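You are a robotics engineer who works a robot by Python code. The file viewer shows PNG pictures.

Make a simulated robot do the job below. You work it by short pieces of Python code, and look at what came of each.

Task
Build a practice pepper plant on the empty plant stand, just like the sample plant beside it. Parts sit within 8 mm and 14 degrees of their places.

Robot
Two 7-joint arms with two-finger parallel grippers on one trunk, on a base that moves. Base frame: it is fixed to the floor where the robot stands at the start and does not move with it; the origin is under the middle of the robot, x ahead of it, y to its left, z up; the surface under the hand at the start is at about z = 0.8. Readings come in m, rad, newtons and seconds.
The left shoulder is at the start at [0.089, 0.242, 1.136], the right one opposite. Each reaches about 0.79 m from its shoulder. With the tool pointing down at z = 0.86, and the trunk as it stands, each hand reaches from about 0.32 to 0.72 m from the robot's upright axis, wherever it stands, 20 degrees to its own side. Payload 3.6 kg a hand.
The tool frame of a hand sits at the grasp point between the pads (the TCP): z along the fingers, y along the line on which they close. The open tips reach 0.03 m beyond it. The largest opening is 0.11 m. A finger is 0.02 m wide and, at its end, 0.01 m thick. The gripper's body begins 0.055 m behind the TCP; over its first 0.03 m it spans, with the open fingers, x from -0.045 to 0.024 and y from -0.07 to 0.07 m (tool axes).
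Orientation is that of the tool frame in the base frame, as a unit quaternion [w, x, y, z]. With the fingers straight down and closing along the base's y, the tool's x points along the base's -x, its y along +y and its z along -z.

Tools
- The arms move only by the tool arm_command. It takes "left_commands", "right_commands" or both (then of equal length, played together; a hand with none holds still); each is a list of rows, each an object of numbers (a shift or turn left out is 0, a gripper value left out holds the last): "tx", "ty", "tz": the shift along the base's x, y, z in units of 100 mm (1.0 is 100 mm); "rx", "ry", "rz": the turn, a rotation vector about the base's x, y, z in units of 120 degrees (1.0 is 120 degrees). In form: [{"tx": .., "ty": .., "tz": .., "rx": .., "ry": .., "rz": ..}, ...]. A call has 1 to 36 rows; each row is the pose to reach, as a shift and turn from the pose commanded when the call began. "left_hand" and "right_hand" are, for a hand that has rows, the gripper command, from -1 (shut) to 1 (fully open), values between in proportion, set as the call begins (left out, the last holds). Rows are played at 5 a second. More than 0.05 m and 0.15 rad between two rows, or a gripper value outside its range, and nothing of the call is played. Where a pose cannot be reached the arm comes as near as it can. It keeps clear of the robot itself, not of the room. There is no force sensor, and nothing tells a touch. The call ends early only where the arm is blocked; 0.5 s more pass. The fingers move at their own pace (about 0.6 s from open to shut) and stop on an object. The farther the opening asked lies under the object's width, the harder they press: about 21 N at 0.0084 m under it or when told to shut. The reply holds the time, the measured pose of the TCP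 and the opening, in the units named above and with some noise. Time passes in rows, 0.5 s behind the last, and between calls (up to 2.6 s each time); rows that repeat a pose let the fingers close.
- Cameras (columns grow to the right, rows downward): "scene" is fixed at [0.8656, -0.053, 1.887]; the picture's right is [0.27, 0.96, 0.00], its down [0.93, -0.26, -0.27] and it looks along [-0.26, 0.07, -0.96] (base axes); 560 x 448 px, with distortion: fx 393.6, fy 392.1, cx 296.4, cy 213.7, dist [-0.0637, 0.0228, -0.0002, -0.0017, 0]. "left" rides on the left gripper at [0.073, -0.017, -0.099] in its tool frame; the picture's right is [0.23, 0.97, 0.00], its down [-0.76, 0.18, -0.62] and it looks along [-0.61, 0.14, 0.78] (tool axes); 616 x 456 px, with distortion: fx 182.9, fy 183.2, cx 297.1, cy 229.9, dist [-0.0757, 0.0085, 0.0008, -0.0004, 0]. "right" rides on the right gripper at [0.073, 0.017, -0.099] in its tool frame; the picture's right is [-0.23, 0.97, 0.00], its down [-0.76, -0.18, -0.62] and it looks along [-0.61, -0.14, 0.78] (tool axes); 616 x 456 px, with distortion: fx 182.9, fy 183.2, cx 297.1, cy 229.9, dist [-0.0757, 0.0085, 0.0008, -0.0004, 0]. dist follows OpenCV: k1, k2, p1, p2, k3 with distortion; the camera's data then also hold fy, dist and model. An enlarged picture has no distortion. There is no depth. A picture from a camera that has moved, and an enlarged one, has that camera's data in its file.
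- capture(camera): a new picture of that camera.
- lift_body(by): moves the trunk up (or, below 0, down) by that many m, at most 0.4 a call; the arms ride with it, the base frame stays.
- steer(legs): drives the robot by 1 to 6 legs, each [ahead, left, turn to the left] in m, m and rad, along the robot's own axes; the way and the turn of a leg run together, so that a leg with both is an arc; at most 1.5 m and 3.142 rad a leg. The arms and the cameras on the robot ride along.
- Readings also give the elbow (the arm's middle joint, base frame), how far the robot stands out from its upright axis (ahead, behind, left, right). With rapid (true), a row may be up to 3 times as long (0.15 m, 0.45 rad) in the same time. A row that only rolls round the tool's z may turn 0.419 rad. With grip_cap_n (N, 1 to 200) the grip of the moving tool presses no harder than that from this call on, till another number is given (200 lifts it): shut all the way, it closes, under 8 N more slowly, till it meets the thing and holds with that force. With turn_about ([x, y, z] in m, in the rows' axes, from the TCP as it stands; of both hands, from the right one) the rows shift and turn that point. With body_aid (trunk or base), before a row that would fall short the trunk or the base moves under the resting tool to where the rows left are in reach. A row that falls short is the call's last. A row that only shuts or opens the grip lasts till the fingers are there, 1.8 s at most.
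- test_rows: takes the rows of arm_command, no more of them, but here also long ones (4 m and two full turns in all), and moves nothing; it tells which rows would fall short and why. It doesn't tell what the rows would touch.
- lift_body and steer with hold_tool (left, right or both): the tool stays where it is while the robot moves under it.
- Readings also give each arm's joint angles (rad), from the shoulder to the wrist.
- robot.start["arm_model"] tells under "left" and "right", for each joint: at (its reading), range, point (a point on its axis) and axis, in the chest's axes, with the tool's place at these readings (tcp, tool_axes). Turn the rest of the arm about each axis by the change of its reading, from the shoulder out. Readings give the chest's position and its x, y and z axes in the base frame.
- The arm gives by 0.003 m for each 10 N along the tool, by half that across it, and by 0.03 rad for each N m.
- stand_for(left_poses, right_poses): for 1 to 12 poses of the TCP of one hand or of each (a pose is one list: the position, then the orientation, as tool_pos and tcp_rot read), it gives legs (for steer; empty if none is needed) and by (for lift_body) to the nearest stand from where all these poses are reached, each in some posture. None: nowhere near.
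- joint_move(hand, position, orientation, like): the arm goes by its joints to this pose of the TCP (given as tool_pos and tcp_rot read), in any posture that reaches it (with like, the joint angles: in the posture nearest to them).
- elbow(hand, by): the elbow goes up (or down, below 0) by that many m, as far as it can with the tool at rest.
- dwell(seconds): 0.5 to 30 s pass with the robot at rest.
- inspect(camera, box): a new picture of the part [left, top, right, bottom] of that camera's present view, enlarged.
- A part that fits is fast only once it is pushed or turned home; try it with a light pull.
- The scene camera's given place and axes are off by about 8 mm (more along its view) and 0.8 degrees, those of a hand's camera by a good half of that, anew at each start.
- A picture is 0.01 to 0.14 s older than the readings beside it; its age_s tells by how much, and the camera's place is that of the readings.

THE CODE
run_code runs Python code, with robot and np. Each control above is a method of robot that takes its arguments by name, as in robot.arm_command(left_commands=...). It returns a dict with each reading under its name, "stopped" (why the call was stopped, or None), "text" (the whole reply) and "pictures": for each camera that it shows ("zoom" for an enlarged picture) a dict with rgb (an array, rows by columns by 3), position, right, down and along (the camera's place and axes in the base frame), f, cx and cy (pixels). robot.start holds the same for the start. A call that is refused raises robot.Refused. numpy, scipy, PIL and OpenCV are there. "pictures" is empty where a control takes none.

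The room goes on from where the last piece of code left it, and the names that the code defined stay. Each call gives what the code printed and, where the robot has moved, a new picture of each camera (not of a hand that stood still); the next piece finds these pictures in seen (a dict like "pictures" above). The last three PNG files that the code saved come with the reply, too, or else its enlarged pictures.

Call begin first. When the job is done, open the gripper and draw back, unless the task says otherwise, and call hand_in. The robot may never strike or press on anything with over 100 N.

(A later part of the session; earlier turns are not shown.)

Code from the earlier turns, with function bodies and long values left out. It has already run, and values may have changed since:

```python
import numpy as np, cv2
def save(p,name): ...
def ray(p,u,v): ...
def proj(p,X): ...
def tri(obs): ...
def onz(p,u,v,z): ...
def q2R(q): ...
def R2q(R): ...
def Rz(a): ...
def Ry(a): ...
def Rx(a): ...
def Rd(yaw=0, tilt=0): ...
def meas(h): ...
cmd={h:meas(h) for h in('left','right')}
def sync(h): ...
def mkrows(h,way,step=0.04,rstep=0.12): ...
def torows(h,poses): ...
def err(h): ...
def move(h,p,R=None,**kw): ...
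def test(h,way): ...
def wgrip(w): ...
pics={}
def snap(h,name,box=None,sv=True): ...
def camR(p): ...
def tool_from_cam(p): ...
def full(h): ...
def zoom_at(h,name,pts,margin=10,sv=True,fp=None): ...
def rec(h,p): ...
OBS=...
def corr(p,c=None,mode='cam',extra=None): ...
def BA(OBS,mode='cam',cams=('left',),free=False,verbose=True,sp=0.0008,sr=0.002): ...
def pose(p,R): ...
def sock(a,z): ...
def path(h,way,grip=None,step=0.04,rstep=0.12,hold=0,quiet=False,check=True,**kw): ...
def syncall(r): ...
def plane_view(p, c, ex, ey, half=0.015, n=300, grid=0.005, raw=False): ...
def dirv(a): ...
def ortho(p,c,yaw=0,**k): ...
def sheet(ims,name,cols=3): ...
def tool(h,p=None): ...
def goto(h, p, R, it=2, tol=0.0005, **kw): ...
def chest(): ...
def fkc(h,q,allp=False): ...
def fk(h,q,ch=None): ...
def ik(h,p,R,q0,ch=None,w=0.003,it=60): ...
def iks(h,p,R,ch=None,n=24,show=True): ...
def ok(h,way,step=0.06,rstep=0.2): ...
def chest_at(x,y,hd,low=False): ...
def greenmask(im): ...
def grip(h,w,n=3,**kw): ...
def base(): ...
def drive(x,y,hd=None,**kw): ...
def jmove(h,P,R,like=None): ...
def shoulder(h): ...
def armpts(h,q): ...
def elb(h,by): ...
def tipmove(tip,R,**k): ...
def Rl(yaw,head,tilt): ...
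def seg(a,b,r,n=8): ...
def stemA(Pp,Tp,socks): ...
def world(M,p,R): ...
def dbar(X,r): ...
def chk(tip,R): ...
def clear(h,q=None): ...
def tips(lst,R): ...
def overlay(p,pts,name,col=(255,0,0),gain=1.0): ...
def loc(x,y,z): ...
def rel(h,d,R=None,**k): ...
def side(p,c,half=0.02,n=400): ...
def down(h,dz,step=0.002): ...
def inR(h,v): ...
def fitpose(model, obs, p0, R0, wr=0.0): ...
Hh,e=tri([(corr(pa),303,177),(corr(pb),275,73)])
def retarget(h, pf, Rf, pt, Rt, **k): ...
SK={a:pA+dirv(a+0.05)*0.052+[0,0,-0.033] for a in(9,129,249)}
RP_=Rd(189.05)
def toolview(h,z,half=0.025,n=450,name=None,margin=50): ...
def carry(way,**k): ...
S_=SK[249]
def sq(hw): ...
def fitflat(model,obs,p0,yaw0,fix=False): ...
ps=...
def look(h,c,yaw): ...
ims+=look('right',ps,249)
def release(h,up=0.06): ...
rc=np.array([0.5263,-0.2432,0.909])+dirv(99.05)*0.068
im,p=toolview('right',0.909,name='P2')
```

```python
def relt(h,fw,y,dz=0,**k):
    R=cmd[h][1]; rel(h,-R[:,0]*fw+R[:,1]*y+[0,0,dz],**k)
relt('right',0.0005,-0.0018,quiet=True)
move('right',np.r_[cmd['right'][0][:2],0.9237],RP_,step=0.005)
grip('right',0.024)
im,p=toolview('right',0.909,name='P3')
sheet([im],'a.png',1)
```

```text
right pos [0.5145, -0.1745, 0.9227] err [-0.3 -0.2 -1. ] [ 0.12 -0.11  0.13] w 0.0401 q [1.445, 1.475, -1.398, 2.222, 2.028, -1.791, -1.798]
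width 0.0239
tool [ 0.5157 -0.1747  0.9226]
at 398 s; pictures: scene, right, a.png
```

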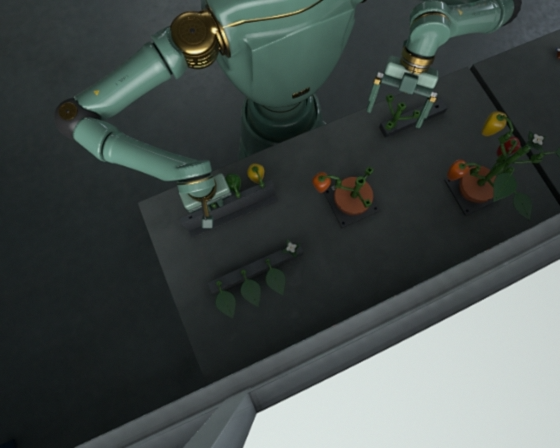

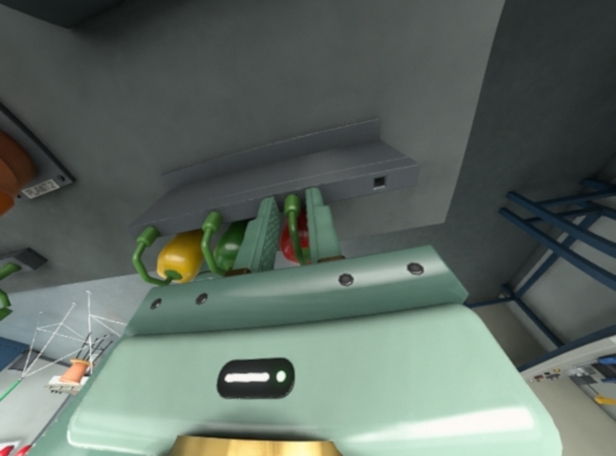

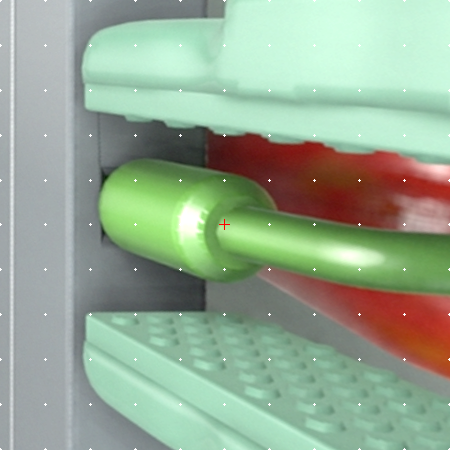

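```python
grip('right',0.016); grip('right',None,n=4)
rel('right',[0,0,0.03],step=0.003)
p=snap('right','P5',[235,150,350,270])
w=[([0.41,0.31,1.12],Rd(-15,17))]
test('left',w); path('left',w)
S_=SK[129]
carry([(np.r_[cmd['right'][0][:2],1.10],RP_),([0.56,0.03,1.125],Rd(170)),([S_[0]+0.01,S_[1]-0.01,1.125],Rd(129.05))])
move('right',[S_[0],S_[1],1.008],Rd(129.05),step=0.015)
pa=zoom_at('right','a',[S_,S_+[0,0,0.045]],margin=30)
pb=zoom_at('left','b',[S_-[0,0,0.02],S_+[0,0,0.06]],margin=15)
```

```text
width 0.0159
width 0.0111
right pos [0.5159, -0.1751, 0.9544] err [ 1.1 -0.8  0.7] [ 0.12 -0.11  0.13] w 0.0111 q [1.503, 1.48, -1.347, 2.227, 2.152, -1.902, -1.749]
every row is in reach
left pos [0.4086, 0.3098, 1.1203] err [-1.4 -0.2  0.3] [-0.04 -0.29  0.24] w 0.1096 q [2.115, 0.735, -1.347, 2.339, 2.45, -1.948, 1.829]
right pos [0.5563, 0.2348, 1.1247] err [ 0.8  1.  -0.3] [-0.1   0.05 -0.08] w 0.0111 q [2.152, 0.096, -1.639, 1.319, 2.648, -2.026, -0.154]
right pos [0.546, 0.245, 1.0071] err [ 0.5  1.2 -0.9] [-0.36  0.04  0.02] w 0.0111 q [1.922, 0.098, -1.682, 1.454, 2.33, -1.817, -0.145]
at 410 s; pictures: scene, right, left, P5.png, a.png, b.png
```

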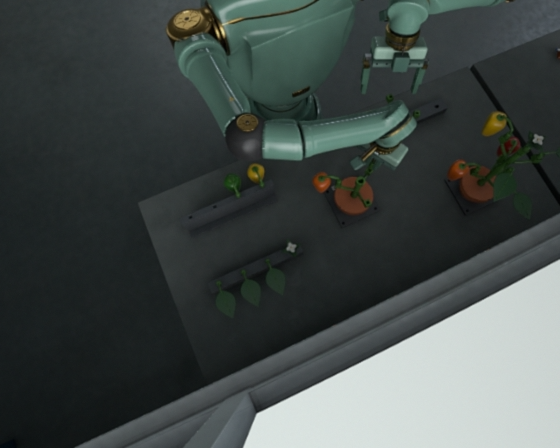

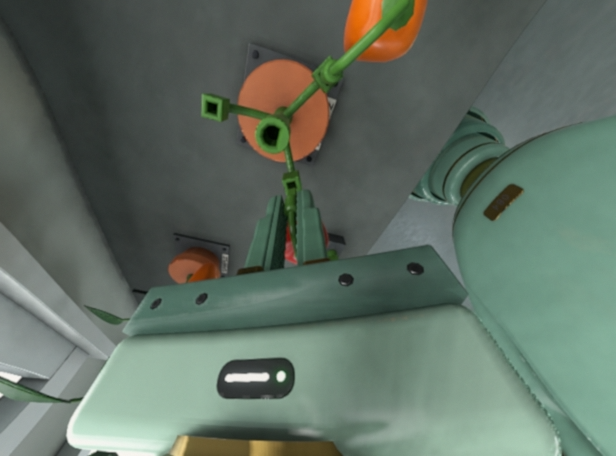

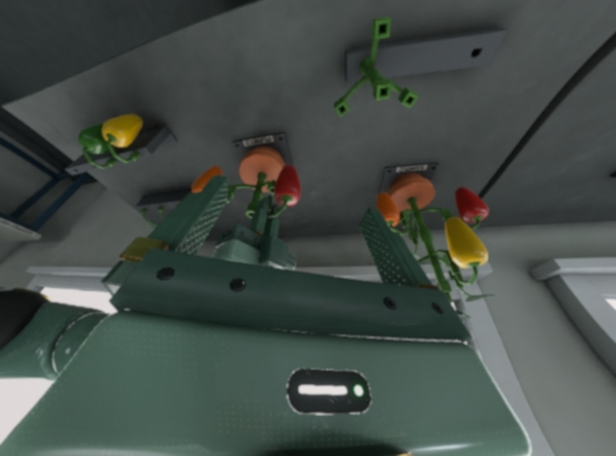

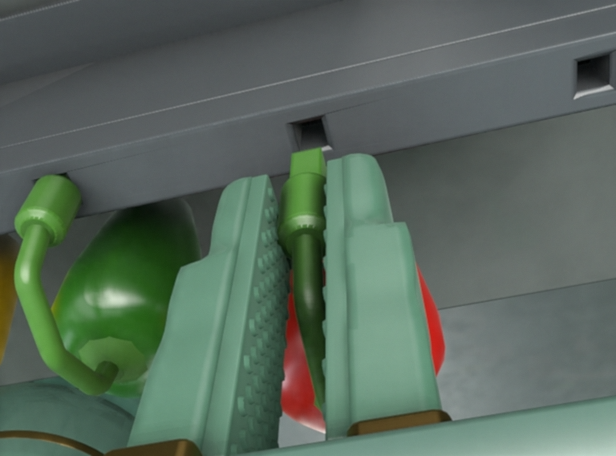

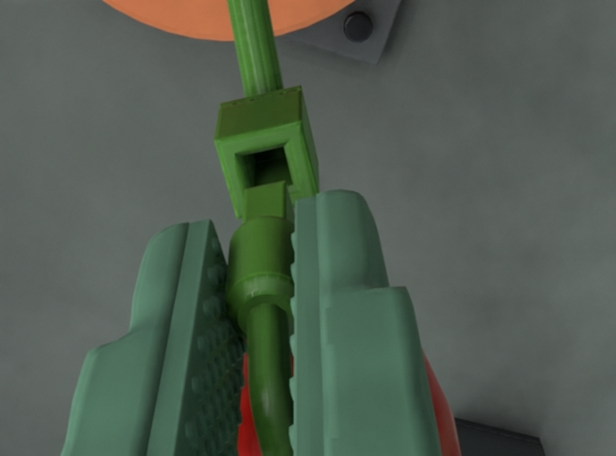

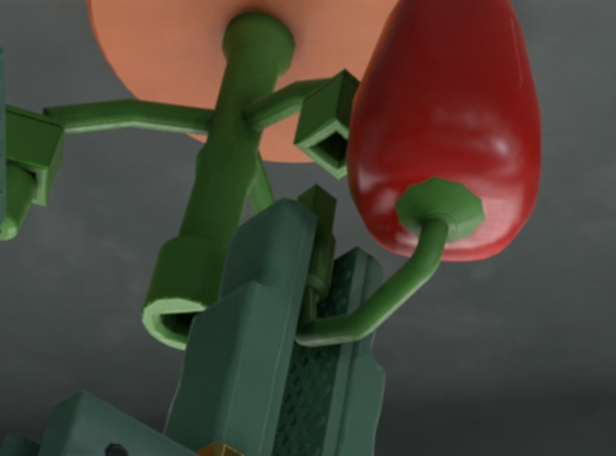

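```python
ps,ys=fitflat(sq(0.0076),[(pa,'im',214,140),(pa,'ip',305,120),(pa,'om',237,220),(pb,'op',335,118),(pb,'ip',295,147),(pb,'im',338,178)],S_,129)
pp,yp=fitflat(sq(0.0035),[(pa,'im',245,189),(pa,'ip',286,181),(pb,'op',317,184),(pb,'ip',297,200),(pb,'om',336,199)],S_+[0,0,0.017],129)
tp,tR=tool_from_cam(pa); print('peg in tool',(tR.T@(pp-tp)).round(4))
rel('right',ps+[0,0,0.004]-pp,step=0.004)
sheet(look('right',ps,129),'a.png',2)
```

```text
p [0.5471 0.2472 0.9439] yaw 129.1 res [ 7.6 -2.2  0.2 -1.3  7.  -6.4  6.5  4.8  6.6  3.3  6.9  6.3]
p [0.5469 0.2446 0.9612] yaw 142.2 res [ 6.   1.7  3.1 -8.   0.6  3.9  7.2  3.4  6.2  1.8]
peg in tool [0.0004 0.0011 0.0457]
right pos [0.5455, 0.2462, 0.9934] err [-0.2 -0.2 -1.3] [-0.36  0.04  0.02] w 0.0111 q [1.895, 0.089, -1.689, 1.45, 2.299, -1.799, -0.148]
at 411 s; pictures: scene, right, a.png
```

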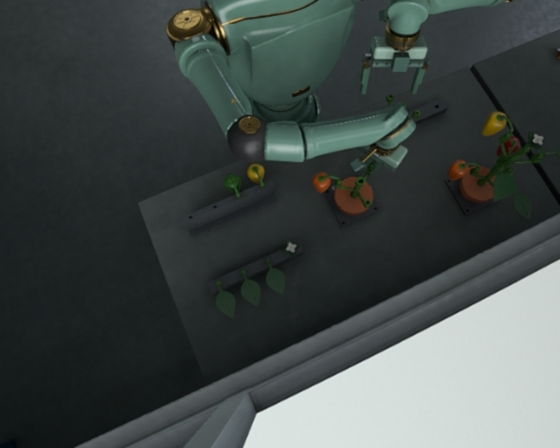

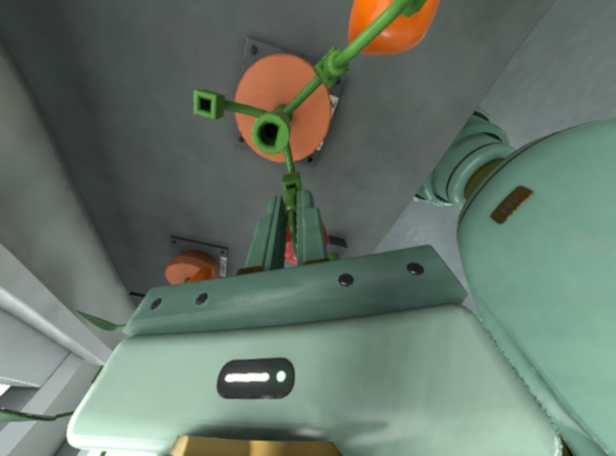

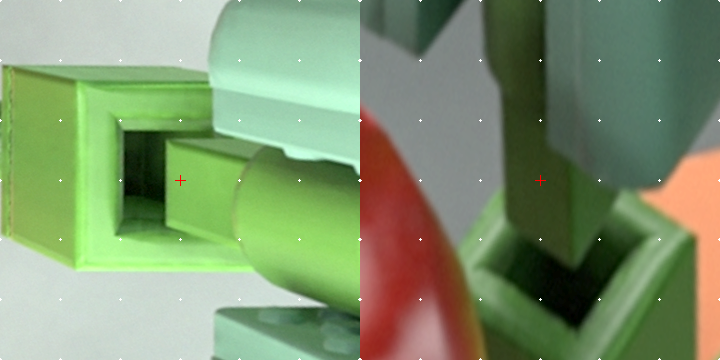

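```python
relt('right',-0.0006,0.0002,quiet=True)
ims=[]
for dz in(0.007,0.006):
    down('right',dz); ims+=look('right',ps,129)
sheet(ims,'a.png',2)
```

```text
cmd z 0.9877 tool [0.5461 0.2465 0.9869] tool-cmd [ 0.1  0.7 -0.8] meas-cmd [-0.7 -0.1 -1.7] rot [-0.15 -0.14 -0.03] w 0.0111
cmd z 0.9817 tool [0.5459 0.2454 0.9817] tool-cmd [-0.  -0.4  0. ] meas-cmd [-0.4 -0.4 -0.8] rot [ 0.07 -0.11  0.05] w 0.0111
at 414 s; pictures: scene, right, a.png
```

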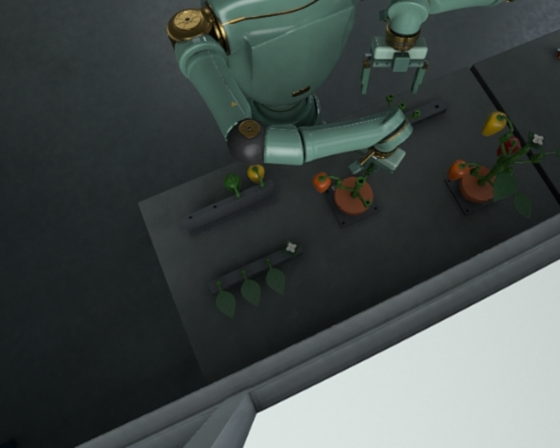

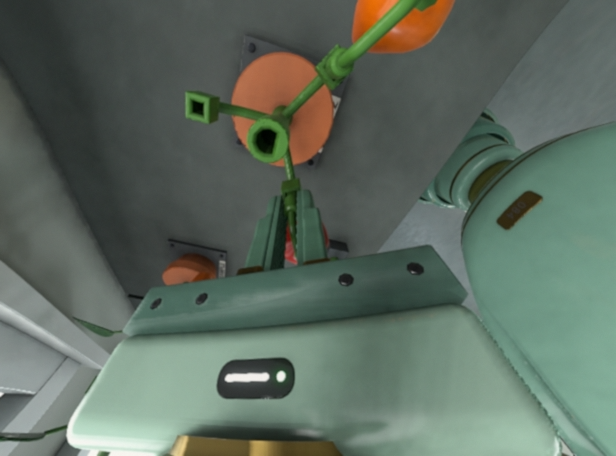

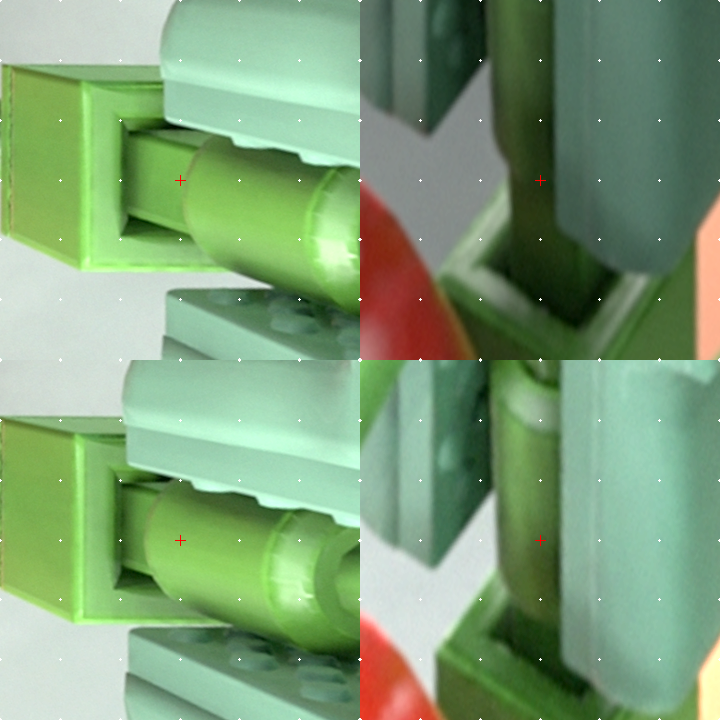

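```python
def toz(h,z,step=0.0015): return down(h,cmd[h][0][2]-z,step=step)
def home(h,zs,c,yaw,over=0.005,pull=0.0027):
    toz(h,zs+0.001); toz(h,zs-0.002); toz(h,zs-over)
    ims=look(h,c,yaw)
    toz(h,zs); toz(h,zs+pull)
    ims+=look(h,c,yaw); toz(h,zs)
    sheet(ims,'a.png',2)
home('right',0.9752,ps,129)
```

```text
cmd z 0.9762 tool [0.5461 0.2464 0.9757] tool-cmd [ 0.1  0.6 -0.5] meas-cmd [-0.2 -0.3 -0.1] rot [-0.05 -0.04  0.01] w 0.0111
cmd z 0.9732 tool [0.5461 0.2465 0.9755] tool-cmd [0.2 0.7 2.3] meas-cmd [-0.1 -0.3  2.8] rot [-0.01  0.01  0.05] w 0.0111
cmd z 0.9702 tool [0.5461 0.2464 0.9754] tool-cmd [0.1 0.6 5.2] meas-cmd [-0.2 -0.3  5.7] rot [ 0.08 -0.03  0.05] w 0.0111
cmd z 0.9752 tool [0.5462 0.2463 0.9756] tool-cmd [0.2 0.5 0.4] meas-cmd [-0.1 -0.4  0.8] rot [0.06 0.02 0.07] w 0.0111
cmd z 0.9779 tool [0.5465 0.246  0.9765] tool-cmd [ 0.5  0.2 -1.4] meas-cmd [-1.  -0.5 -0.9] rot [-0.01 -0.04  0.  ] w 0.0111
cmd z 0.9752 tool [0.5454 0.2454 0.9759] tool-cmd [-0.5 -0.3  0.7] meas-cmd [-0.3  1.   1.2] rot [-0.07  0.14  0.05] w 0.0111
at 419 s; pictures: scene, right, a.png
```

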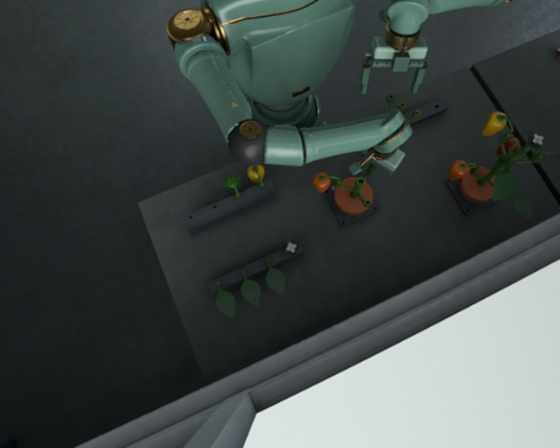

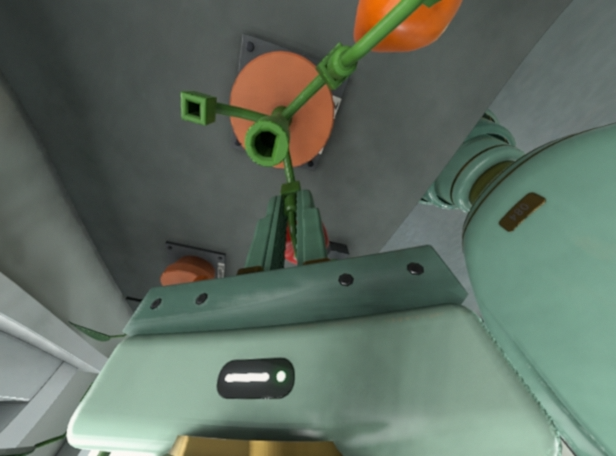

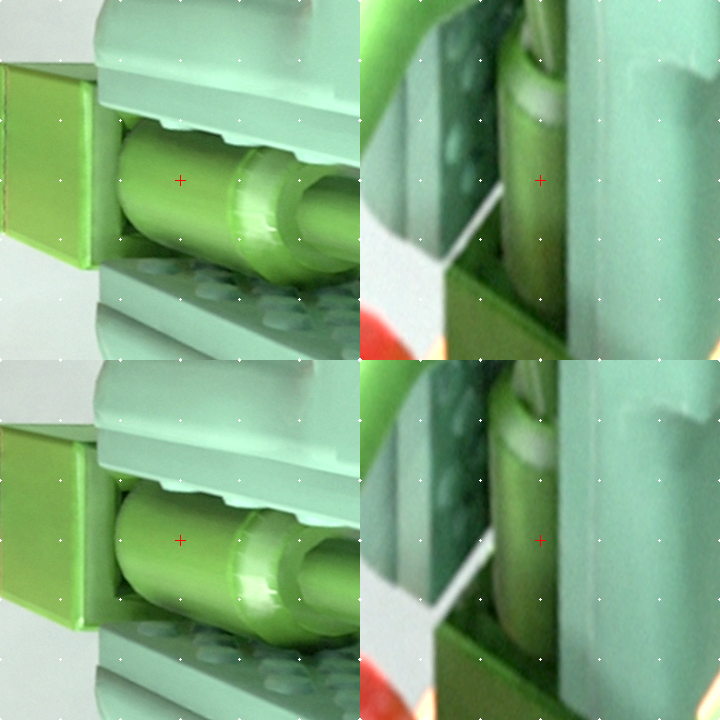

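```python
zs=0.9752; ims=[]
for z in(zs-0.003,zs-0.007,zs,zs+0.001,zs+0.002):
    toz('right',z)
    if z!=zs-0.003: ims+=look('right',ps,129)[1:]
toz('right',zs-0.006); toz('right',zs); ims+=look('right',ps,129)[1:]
sheet(ims,'a.png',3)
```

```text
cmd z 0.9722 tool [0.5468 0.2457 0.9756] tool-cmd [ 0.8 -0.1  3.4] meas-cmd [-0.6  0.8  3.9] rot [ 0.13 -0.08  0.04] w 0.0111
cmd z 0.9682 tool [0.546  0.2459 0.9743] tool-cmd [0.  0.1 6.1] meas-cmd [-0.2 -0.7  6.3] rot [ 0.01 -0.15  0.  ] w 0.0112
cmd z 0.9752 tool [0.5467 0.2461 0.976 ] tool-cmd [0.8 0.3 0.8] meas-cmd [ 0.2 -0.9 -0.6] rot [-0.21 -0.01  0.11] w 0.0111
cmd z 0.9762 tool [0.5468 0.2461 0.9762] tool-cmd [ 0.8  0.3 -0. ] meas-cmd [ 0.2 -0.9 -1.5] rot [-0.18  0.01  0.11] w 0.0111
cmd z 0.9772 tool [0.5471 0.2463 0.9765] tool-cmd [ 1.2  0.5 -0.7] meas-cmd [ 0.  -0.7 -0.5] rot [-0.16 -0.06  0.01] w 0.0111
cmd z 0.9692 tool [0.5475 0.2455 0.9753] tool-cmd [ 1.6 -0.3  6.1] meas-cmd [ 0.  -0.1  4.9] rot [ 0.   -0.08 -0.05] w 0.0111
cmd z 0.9752 tool [0.5476 0.2455 0.9754] tool-cmd [ 1.7 -0.3  0.2] meas-cmd [ 0.1 -0.1 -1. ] rot [-0.1   0.03 -0.05] w 0.0111
at 425 s; pictures: scene, a.png
```

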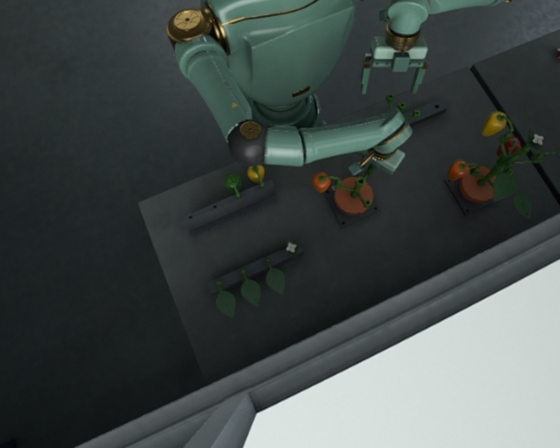

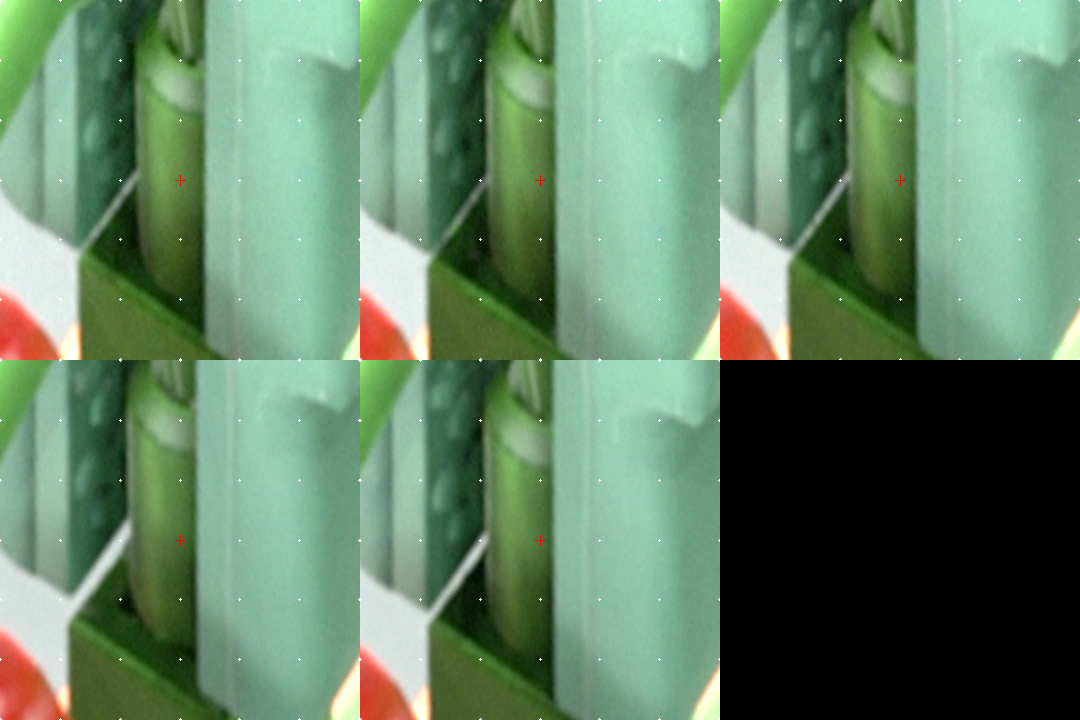

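```python
ims=[]
for z in(zs+0.002,zs+0.003,zs+0.004,zs+0.005):
    toz('right',z); ims+=look('right',ps,129)[1:]
sheet(ims,'a.png',2)
```

```text
cmd z 0.9772 tool [0.5472 0.246  0.9765] tool-cmd [ 1.2  0.2 -0.7] meas-cmd [ 1.7 -0.1 -2. ] rot [-0.12  0.    0.01] w 0.0111
cmd z 0.9782 tool [0.547  0.2455 0.9776] tool-cmd [ 1.  -0.3 -0.6] meas-cmd [ 0.5 -0.3 -0.7] rot [-0.1  -0.05 -0.05] w 0.0111
cmd z 0.9792 tool [0.5462 0.2449 0.9782] tool-cmd [ 0.2 -0.9 -1. ] meas-cmd [ 0.3 -0.4 -0.1] rot [-0.03  0.03 -0.01] w 0.0111
cmd z 0.9802 tool [0.5462 0.2449 0.9783] tool-cmd [ 0.2 -0.9 -1.9] meas-cmd [ 0.3 -0.4 -1. ] rot [-0.03  0.03 -0.02] w 0.0111
at 427 s; pictures: scene, right, a.png
```

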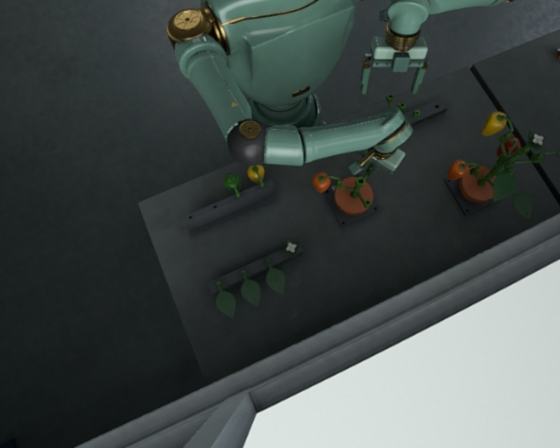

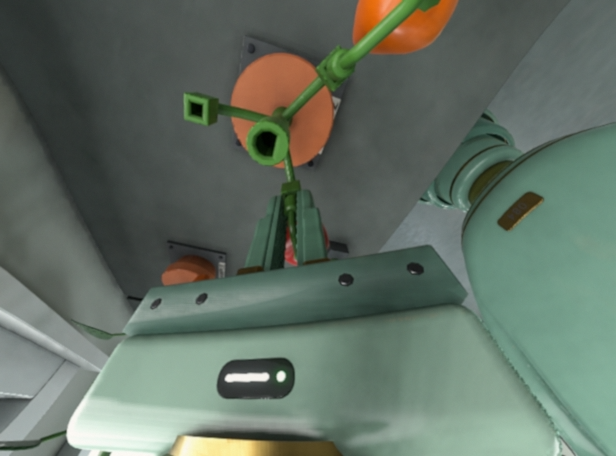

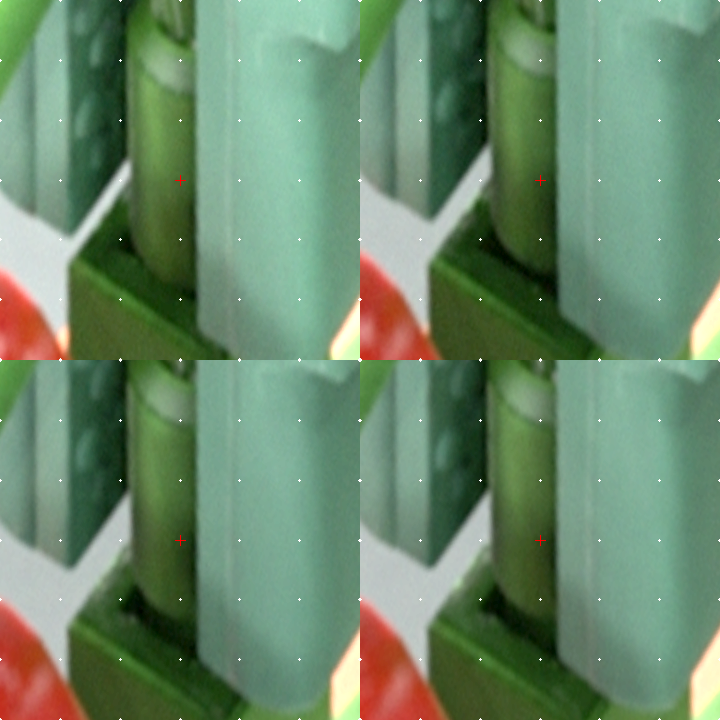

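```python
toz('right',zs-0.001); toz('right',zs+0.0005)
grip('right',0.018); toz('right',zs+0.004); grip('right',None,n=4)
zs2=zs+0.004; ims=look('right',ps,129)[1:]
for z in(zs2-0.003,zs2-0.006,zs2,zs2+0.002,zs2+0.003):
    toz('right',z)
    if z!=zs2-0.003: ims+=look('right',ps,129)[1:]
sheet(ims,'a.png',3)
```

```text
cmd z 0.9742 tool [0.5472 0.2451 0.9754] tool-cmd [ 1.2 -0.6  1.2] meas-cmd [ 0.5 -1.3  0.8] rot [-0.11 -0.04 -0.06] w 0.0111
cmd z 0.9757 tool [0.5471 0.2451 0.9755] tool-cmd [ 1.2 -0.7 -0.2] meas-cmd [ 0.6 -1.3 -0.7] rot [-0.12 -0.02 -0.05] w 0.0111
width 0.0181
cmd z 0.9792 tool [0.5482 0.2454 0.9777] tool-cmd [ 2.3 -0.4 -1.5] meas-cmd [ 1.3 -0.1 -0.7] rot [-0.22  0.04 -0.08] w 0.0181
width 0.0112
cmd z 0.9762 tool [0.5477 0.2442 0.978 ] tool-cmd [ 1.7 -1.6  1.8] meas-cmd [ 1.  -0.1  2.2] rot [-0.04 -0.04 -0.17] w 0.0112
cmd z 0.9732 tool [0.5478 0.2443 0.978 ] tool-cmd [ 1.8 -1.5  4.8] meas-cmd [ 1.1 -0.1  5.2] rot [-0.01  0.05 -0.13] w 0.0112
cmd z 0.9792 tool [0.5475 0.244  0.9782] tool-cmd [ 1.6 -1.8 -1. ] meas-cmd [ 0.8 -0.3 -0.7] rot [-0.05 -0.03 -0.13] w 0.0112
cmd z 0.9812 tool [0.5479 0.2452 0.9791] tool-cmd [ 1.9 -0.6 -2.1] meas-cmd [ 0.8 -0.5 -2. ] rot [-0.1  -0.11 -0.07] w 0.0112
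cmd z 0.9822 tool [0.5473 0.2435 0.9816] tool-cmd [ 1.3 -2.3 -0.6] meas-cmd [ 1.1 -0.5 -2.2] rot [-0.07 -0.16  0.08] w 0.0112
at 435 s; pictures: scene, a.png
```

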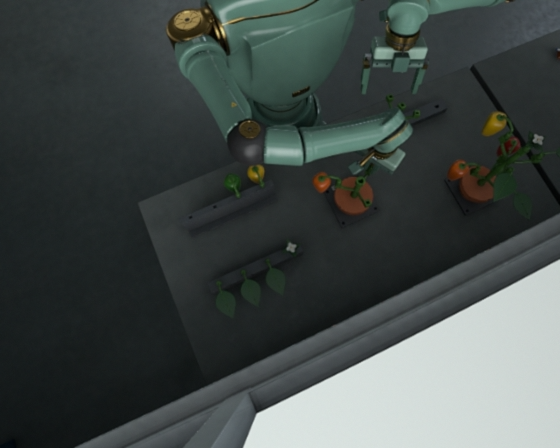

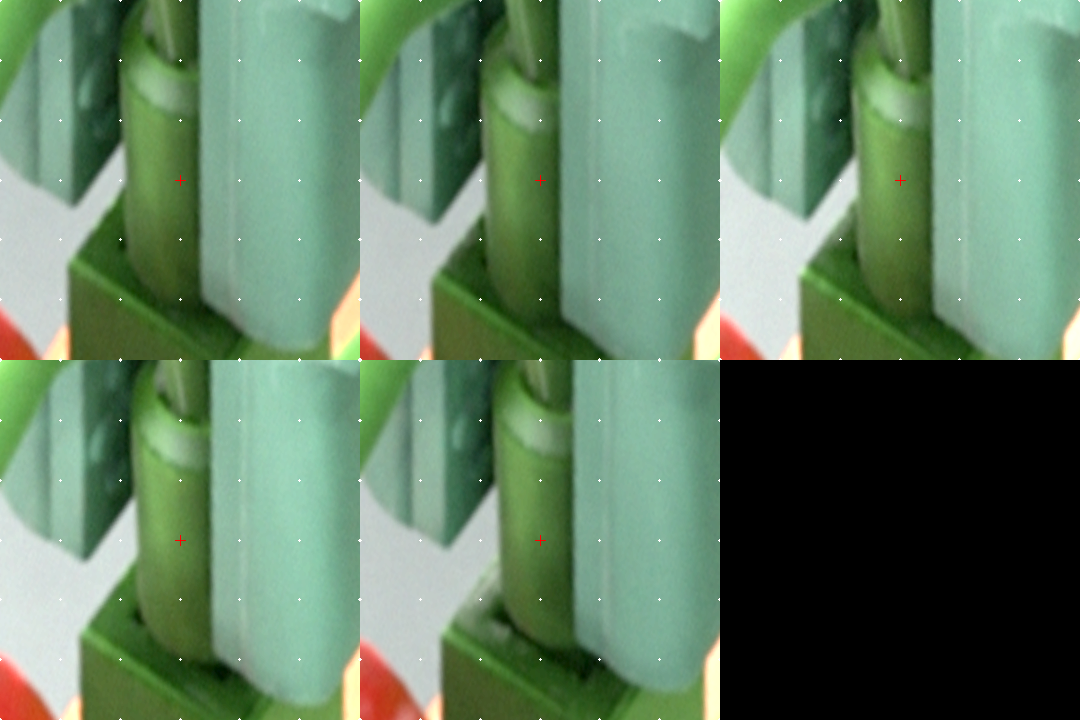

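```python
toz('right',zs2)
grip('right',0.018); rel('right',[0,0,0],quiet=True); grip('right',None,n=4)   # regrip to shed side load
toz('right',zs2-0.004); toz('right',zs2-0.008); r=robot.dwell(seconds=1.0)
toz('right',zs2-0.0005)
grip('right',0.018)
ims=look('right',ps,129)[1:]
grip('right',None,n=8,grip_cap_n=1.5)
toz('right',zs2+0.005,step=0.001)
ims+=look('right',ps,129)[1:]
sheet(ims,'a.png',3)
```

```text
cmd z 0.9792 tool [0.5479 0.2443 0.9788] tool-cmd [ 2.  -1.5 -0.4] meas-cmd [ 0.1 -0.3 -1. ] rot [ 0.01  0.02 -0.02] w 0.0112
width 0.0177
width 0.0112
cmd z 0.9752 tool [0.5472 0.2447 0.979 ] tool-cmd [ 1.2 -1.1  3.8] meas-cmd [ 0.7 -2.7  2.6] rot [-0.03  0.04 -0.02] w 0.0111
cmd z 0.9712 tool [0.5473 0.2447 0.9789] tool-cmd [ 1.3 -1.1  7.7] meas-cmd [ 0.8 -2.7  6.4] rot [ 0.08 -0.03 -0.03] w 0.0111
cmd z 0.9787 tool [0.549  0.2432 0.9775] tool-cmd [ 3.  -2.6 -1.2] meas-cmd [ 0.8 -2.6 -0.6] rot [-0.16 -0.03  0.06] w 0.0111
width 0.018
width 0.0121
cmd z 0.9842 tool [0.5483 0.2465 0.9824] tool-cmd [ 2.3  0.7 -1.8] meas-cmd [ 1.5 -0.8 -2.4] rot [-0.15  0.09 -0.08] w 0.0121
at 447 s; pictures: scene, a.png
```

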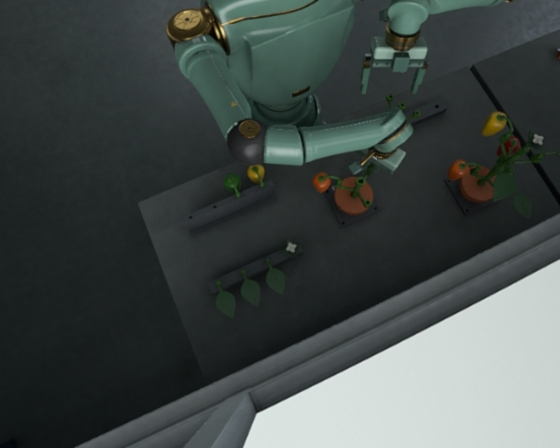

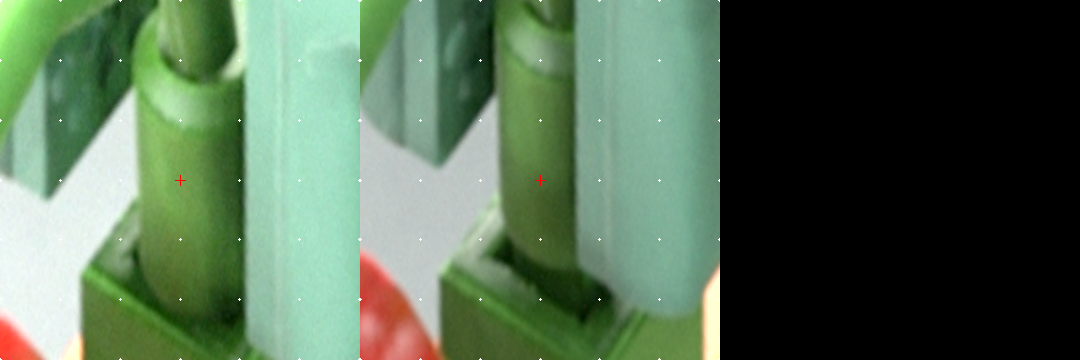

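```python
grip('right',None,n=3,grip_cap_n=200)
toz('right',zs2-0.004); toz('right',zs2-0.0005)
release('right',0.09)
carry([([0.60,0.10,1.08],Rd(150)),([0.68,-0.10,1.0],Rd(189))],grip=wgrip(0.04))
LEA=[[0.72,-0.23,0.83],[0.68,0.0,0.87],[0.83,-0.21,0.88],[0.79,-0.06,0.88]]
p=zoom_at('right','Q0',LEA,margin=8)
move('right',[0.74,-0.12,1.0],Rd(189),step=0.02)
p=zoom_at('right','Q1',LEA,margin=8)
```

```text
width 0.0114
cmd z 0.9752 tool [0.5464 0.2457 0.9776] tool-cmd [ 0.5 -0.1  2.4] meas-cmd [ 0.6 -0.2  1.4] rot [-0.11 -0.02 -0.08] w 0.0114
cmd z 0.9787 tool [0.5465 0.2455 0.9777] tool-cmd [ 0.6 -0.3 -1. ] meas-cmd [ 0.7 -0.3 -2. ] rot [-0.1   0.02 -0.06] w 0.0114
width 0.0171
width 0.0341
right pos [0.6815, -0.0995, 0.9991] err [ 1.5  0.5 -0.9] [-0.24  0.1  -0.05] w 0.0403 q [1.585, 0.892, -1.239, 1.508, 2.243, -2.218, -1.724]
right pos [0.7403, -0.1202, 0.9992] err [ 0.3 -0.2 -0.8] [-0.01  0.11 -0.17] w 0.0403 q [1.597, 0.75, -1.183, 1.14, 2.15, -2.239, -1.955]
at 458 s; pictures: scene, right, Q0.png, Q1.png
```

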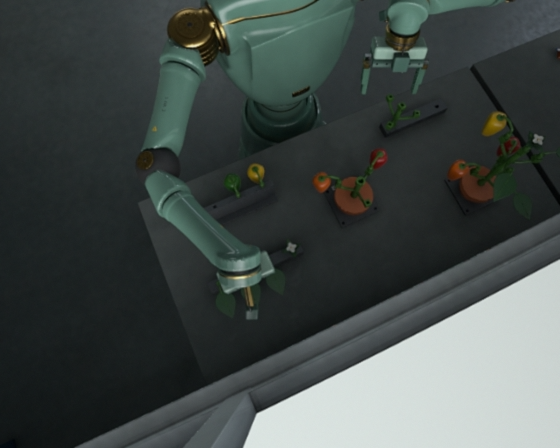

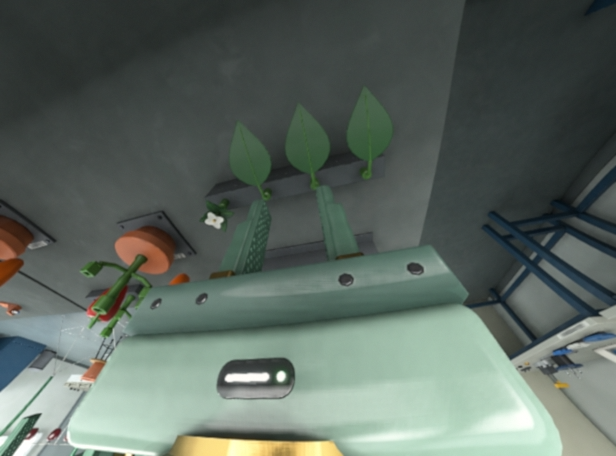

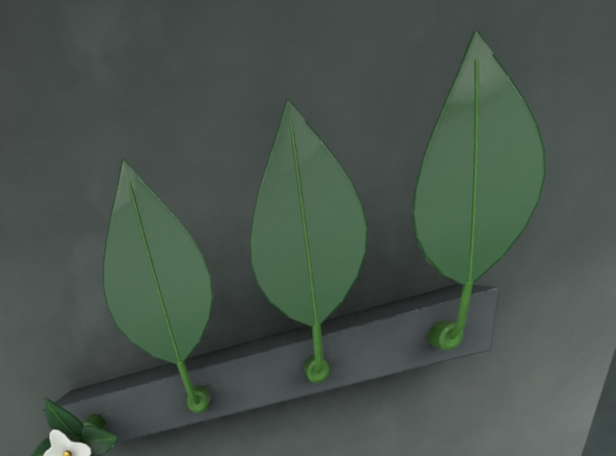

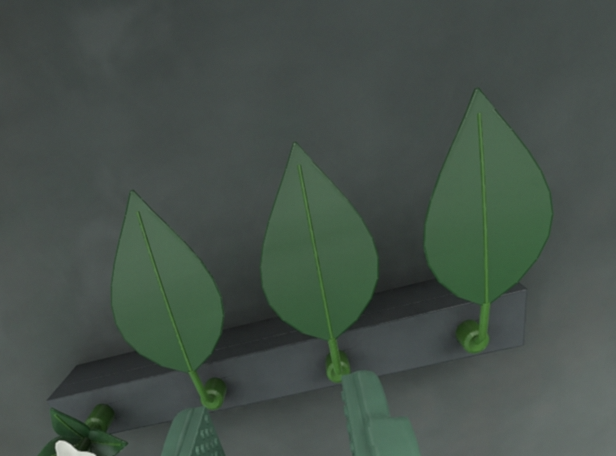

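```python
r1,q0,q1=corr(pics['R1']),corr(pics['Q0']),corr(pics['Q1'])
LV={1:dict(c=[(343,147),(198,403),(211,399)],t=[(370,299),(124,160),(132,190)]),2:dict(c=[(204,182),(317,372),(339,373)],t=[(254,324),(288,100),(295,143)]),3:dict(c=[(73,216),(449,336),(476,338)],t=[(146,347),(476,31),(477,88)])}
LC={}
for k,d in LV.items():
    c_,e=tri([(q,*uv) for q,uv in zip((r1,q0,q1),d['c'])]); t_,e2=tri([(q,*uv) for q,uv in zip((r1,q0,q1),d['t'])]); LC[k]=c_
    print(k,c_,e,'tip',(t_-c_).round(4),np.linalg.norm((t_-c_)[:2]).round(4),np.degrees(np.arctan2(*(t_-c_)[1::-1])).round(1),e2)
C_,PS=BA({k:v for k,v in OBS.items() if k[0]=='V'},'cam',cams=(),free=True,verbose=False)
sc_=(PS['SP2']+PS['SP3'])/2; print('sample centre',sc_)
for n in('oc','rc','yc','lt0','lt1','bl'):
    d=PS[n]-sc_; print(n,'r %.4f az %.1f dz %.4f'%(np.hypot(d[0],d[1]),np.degrees(np.arctan2(d[1],d[0])),d[2]))
print(np.degrees(np.arctan2(*(PS['SP3']-PS['SP1'])[1::-1])))
```

```text
1 [ 0.694  -0.0758  0.8695] [np.float64(0.4), np.float64(1.2), np.float64(1.0)] tip [0.0982 0.0155 0.0007] 0.0994 9.0 [np.float64(0.9), np.float64(0.9), np.float64(1.1)]
2 [ 0.7047 -0.1439  0.87  ] [np.float64(0.7), np.float64(0.8), np.float64(1.2)] tip [0.0981 0.0152 0.0013] 0.0993 8.8 [np.float64(0.3), np.float64(0.8), np.float64(0.7)]
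3 [ 0.7171 -0.2125  0.8687] [np.float64(0.4), np.float64(1.4), np.float64(1.2)] tip [0.0969 0.0159 0.0026] 0.0982 9.3 [np.float64(0.3), np.float64(0.8), np.float64(0.7)]
cam free rms 0.56 {}
sample centre [0.64317784 0.56786424 0.80875102]
oc r 0.0980 az -111.7 dz 0.1544
rc r 0.0987 az 129.6 dz 0.1553
yc r 0.0995 az -171.1 dz 0.2713
lt0 r 0.1514 az 9.7 dz 0.1540
lt1 r 0.1499 az -50.8 dz 0.2704
bl r 0.0006 az 103.3 dz 0.3345
9.151848582863732
at 458 s; pictures: none, as the robot has not moved
```

```python
RL_=Rd(9.05)
lc=np.array([0.7163,-0.2120,0.8693])
carry([([0.72,-0.16,1.0],Rd(100)),([lc[0],lc[1],0.98],RL_)],grip=wgrip(0.034))
move('right',[lc[0],lc[1],0.916],RL_,step=0.008)
im,p=toolview('right',lc[2],name='Q2'); save(p,'b.png')
sheet([im],'a.png',1)
```

```text
right pos [0.7169, -0.2141, 0.9797] err [ 0.6 -2.1 -0.3] [0.   0.   0.13] w 0.034 q [1.84, 0.995, -1.703, 1.223, 2.234, -1.871, 0.855]
right pos [0.7173, -0.2132, 0.9164] err [ 1.  -1.2  0.4] [-0.01  0.11  0.13] w 0.034 q [1.698, 0.983, -1.689, 1.203, 2.122, -1.703, 0.775]
tool [ 0.7166 -0.2118  0.9157]
at 468 s; pictures: scene, right, b.png, a.png
```

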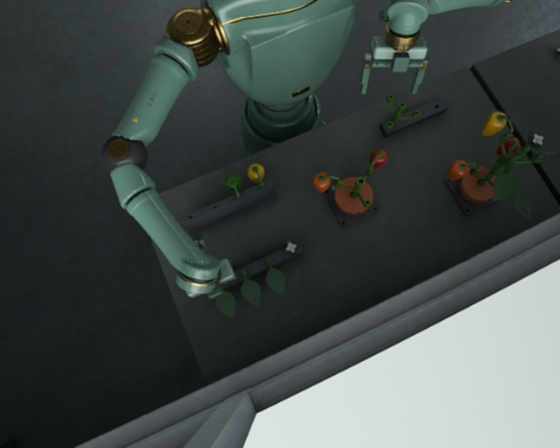

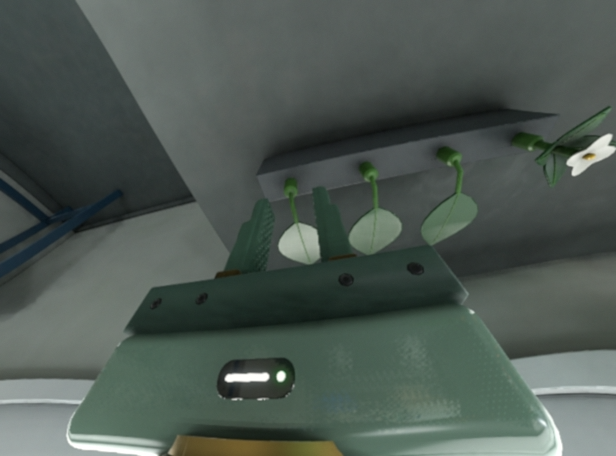

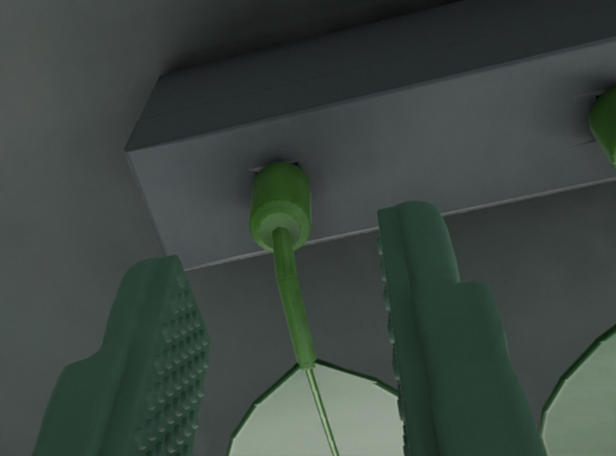

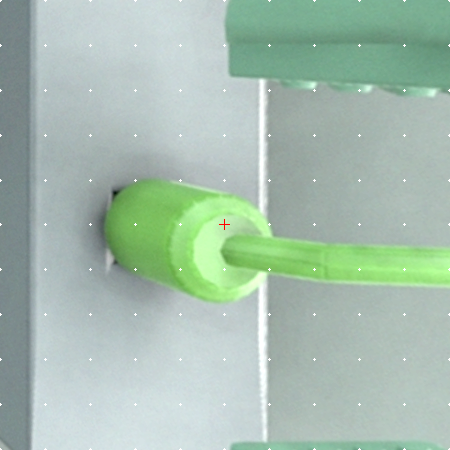

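```python
relt('right',0.0,-0.0023,quiet=True)
move('right',np.r_[cmd['right'][0][:2],0.8855],RL_,step=0.005)
grip('right',0.024)
im,p=toolview('right',lc[2],name='Q3')
sheet([im],'a.png',1)
```

```text
right pos [0.7169, -0.2144, 0.8846] err [ 0.2 -0.1 -0.9] [-0.01  0.11  0.13] w 0.034 q [1.63, 0.965, -1.682, 1.168, 2.079, -1.625, 0.726]
width 0.024
tool [ 0.7165 -0.2148  0.8843]
at 471 s; pictures: scene, right, a.png
```

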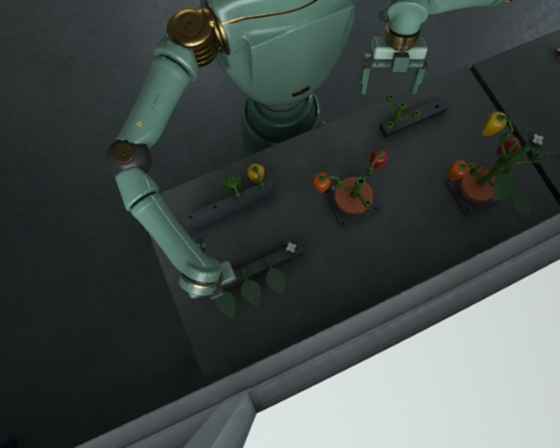

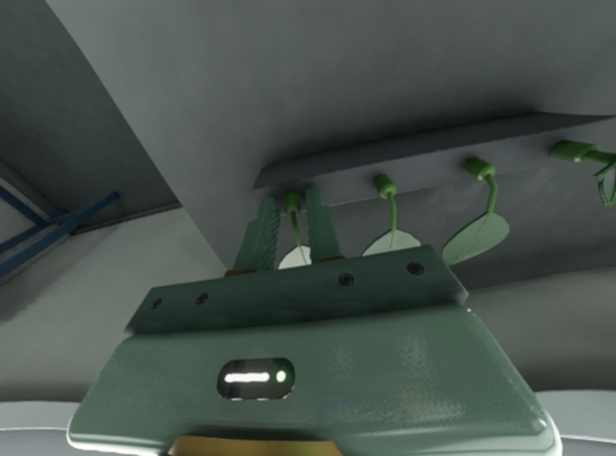

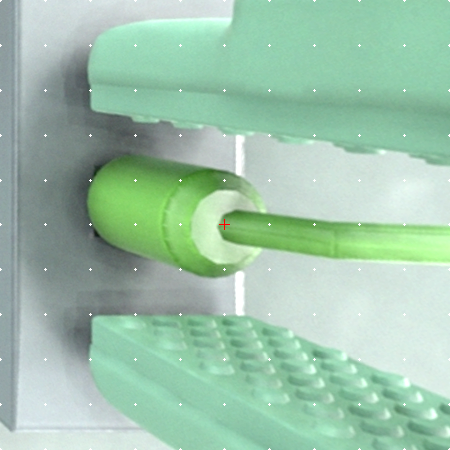

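```python
relt('right',-0.001,0.0005,quiet=True)
grip('right',0.016); grip('right',None,n=4)
rel('right',[0,0,0.03],step=0.003)
p=snap('right','P5',[235,150,350,270])
path('left',[([0.46,0.32,1.09],Rd(-30,30))])
S_=np.array([0.6295,0.213,0.944])
carry([(np.r_[cmd['right'][0][:2],1.0],RL_),([0.67,0.02,1.07],RL_),([S_[0],S_[1],1.07],RL_)])
move('right',[S_[0],S_[1],1.008],RL_,step=0.015)
pa=zoom_at('right','a',[S_,S_+[0,0,0.045]],margin=30)
pb=zoom_at('left','b',[S_-[0,0,0.02],S_+[0,0,0.06]],margin=15)
```

```text
width 0.0161
width 0.011
right pos [0.7163, -0.2148, 0.9141] err [ 0.7 -0.9 -1.4] [-0.01  0.11  0.13] w 0.011 q [1.686, 0.986, -1.672, 1.203, 2.119, -1.71, 0.773]
left pos [0.4591, 0.3178, 1.0903] err [-0.9 -2.2  0.3] [0.13 0.08 0.02] w 0.1096 q [1.716, 0.841, -1.159, 2.358, 2.032, -1.805, 1.356]
right pos [0.6307, 0.2108, 1.0692] err [ 1.2 -2.2 -0.8] [-0.12  0.11  0.13] w 0.011 q [2.054, 0.105, -1.756, 1.129, 2.532, -1.915, 1.651]
right pos [0.6296, 0.2127, 1.0084] err [ 0.1 -0.3  0.4] [-0.11 -0.01  0.24] w 0.011 q [1.944, 0.12, -1.775, 1.189, 2.384, -1.792, 1.632]
at 482 s; pictures: scene, right, left, P5.png, a.png, b.png
```

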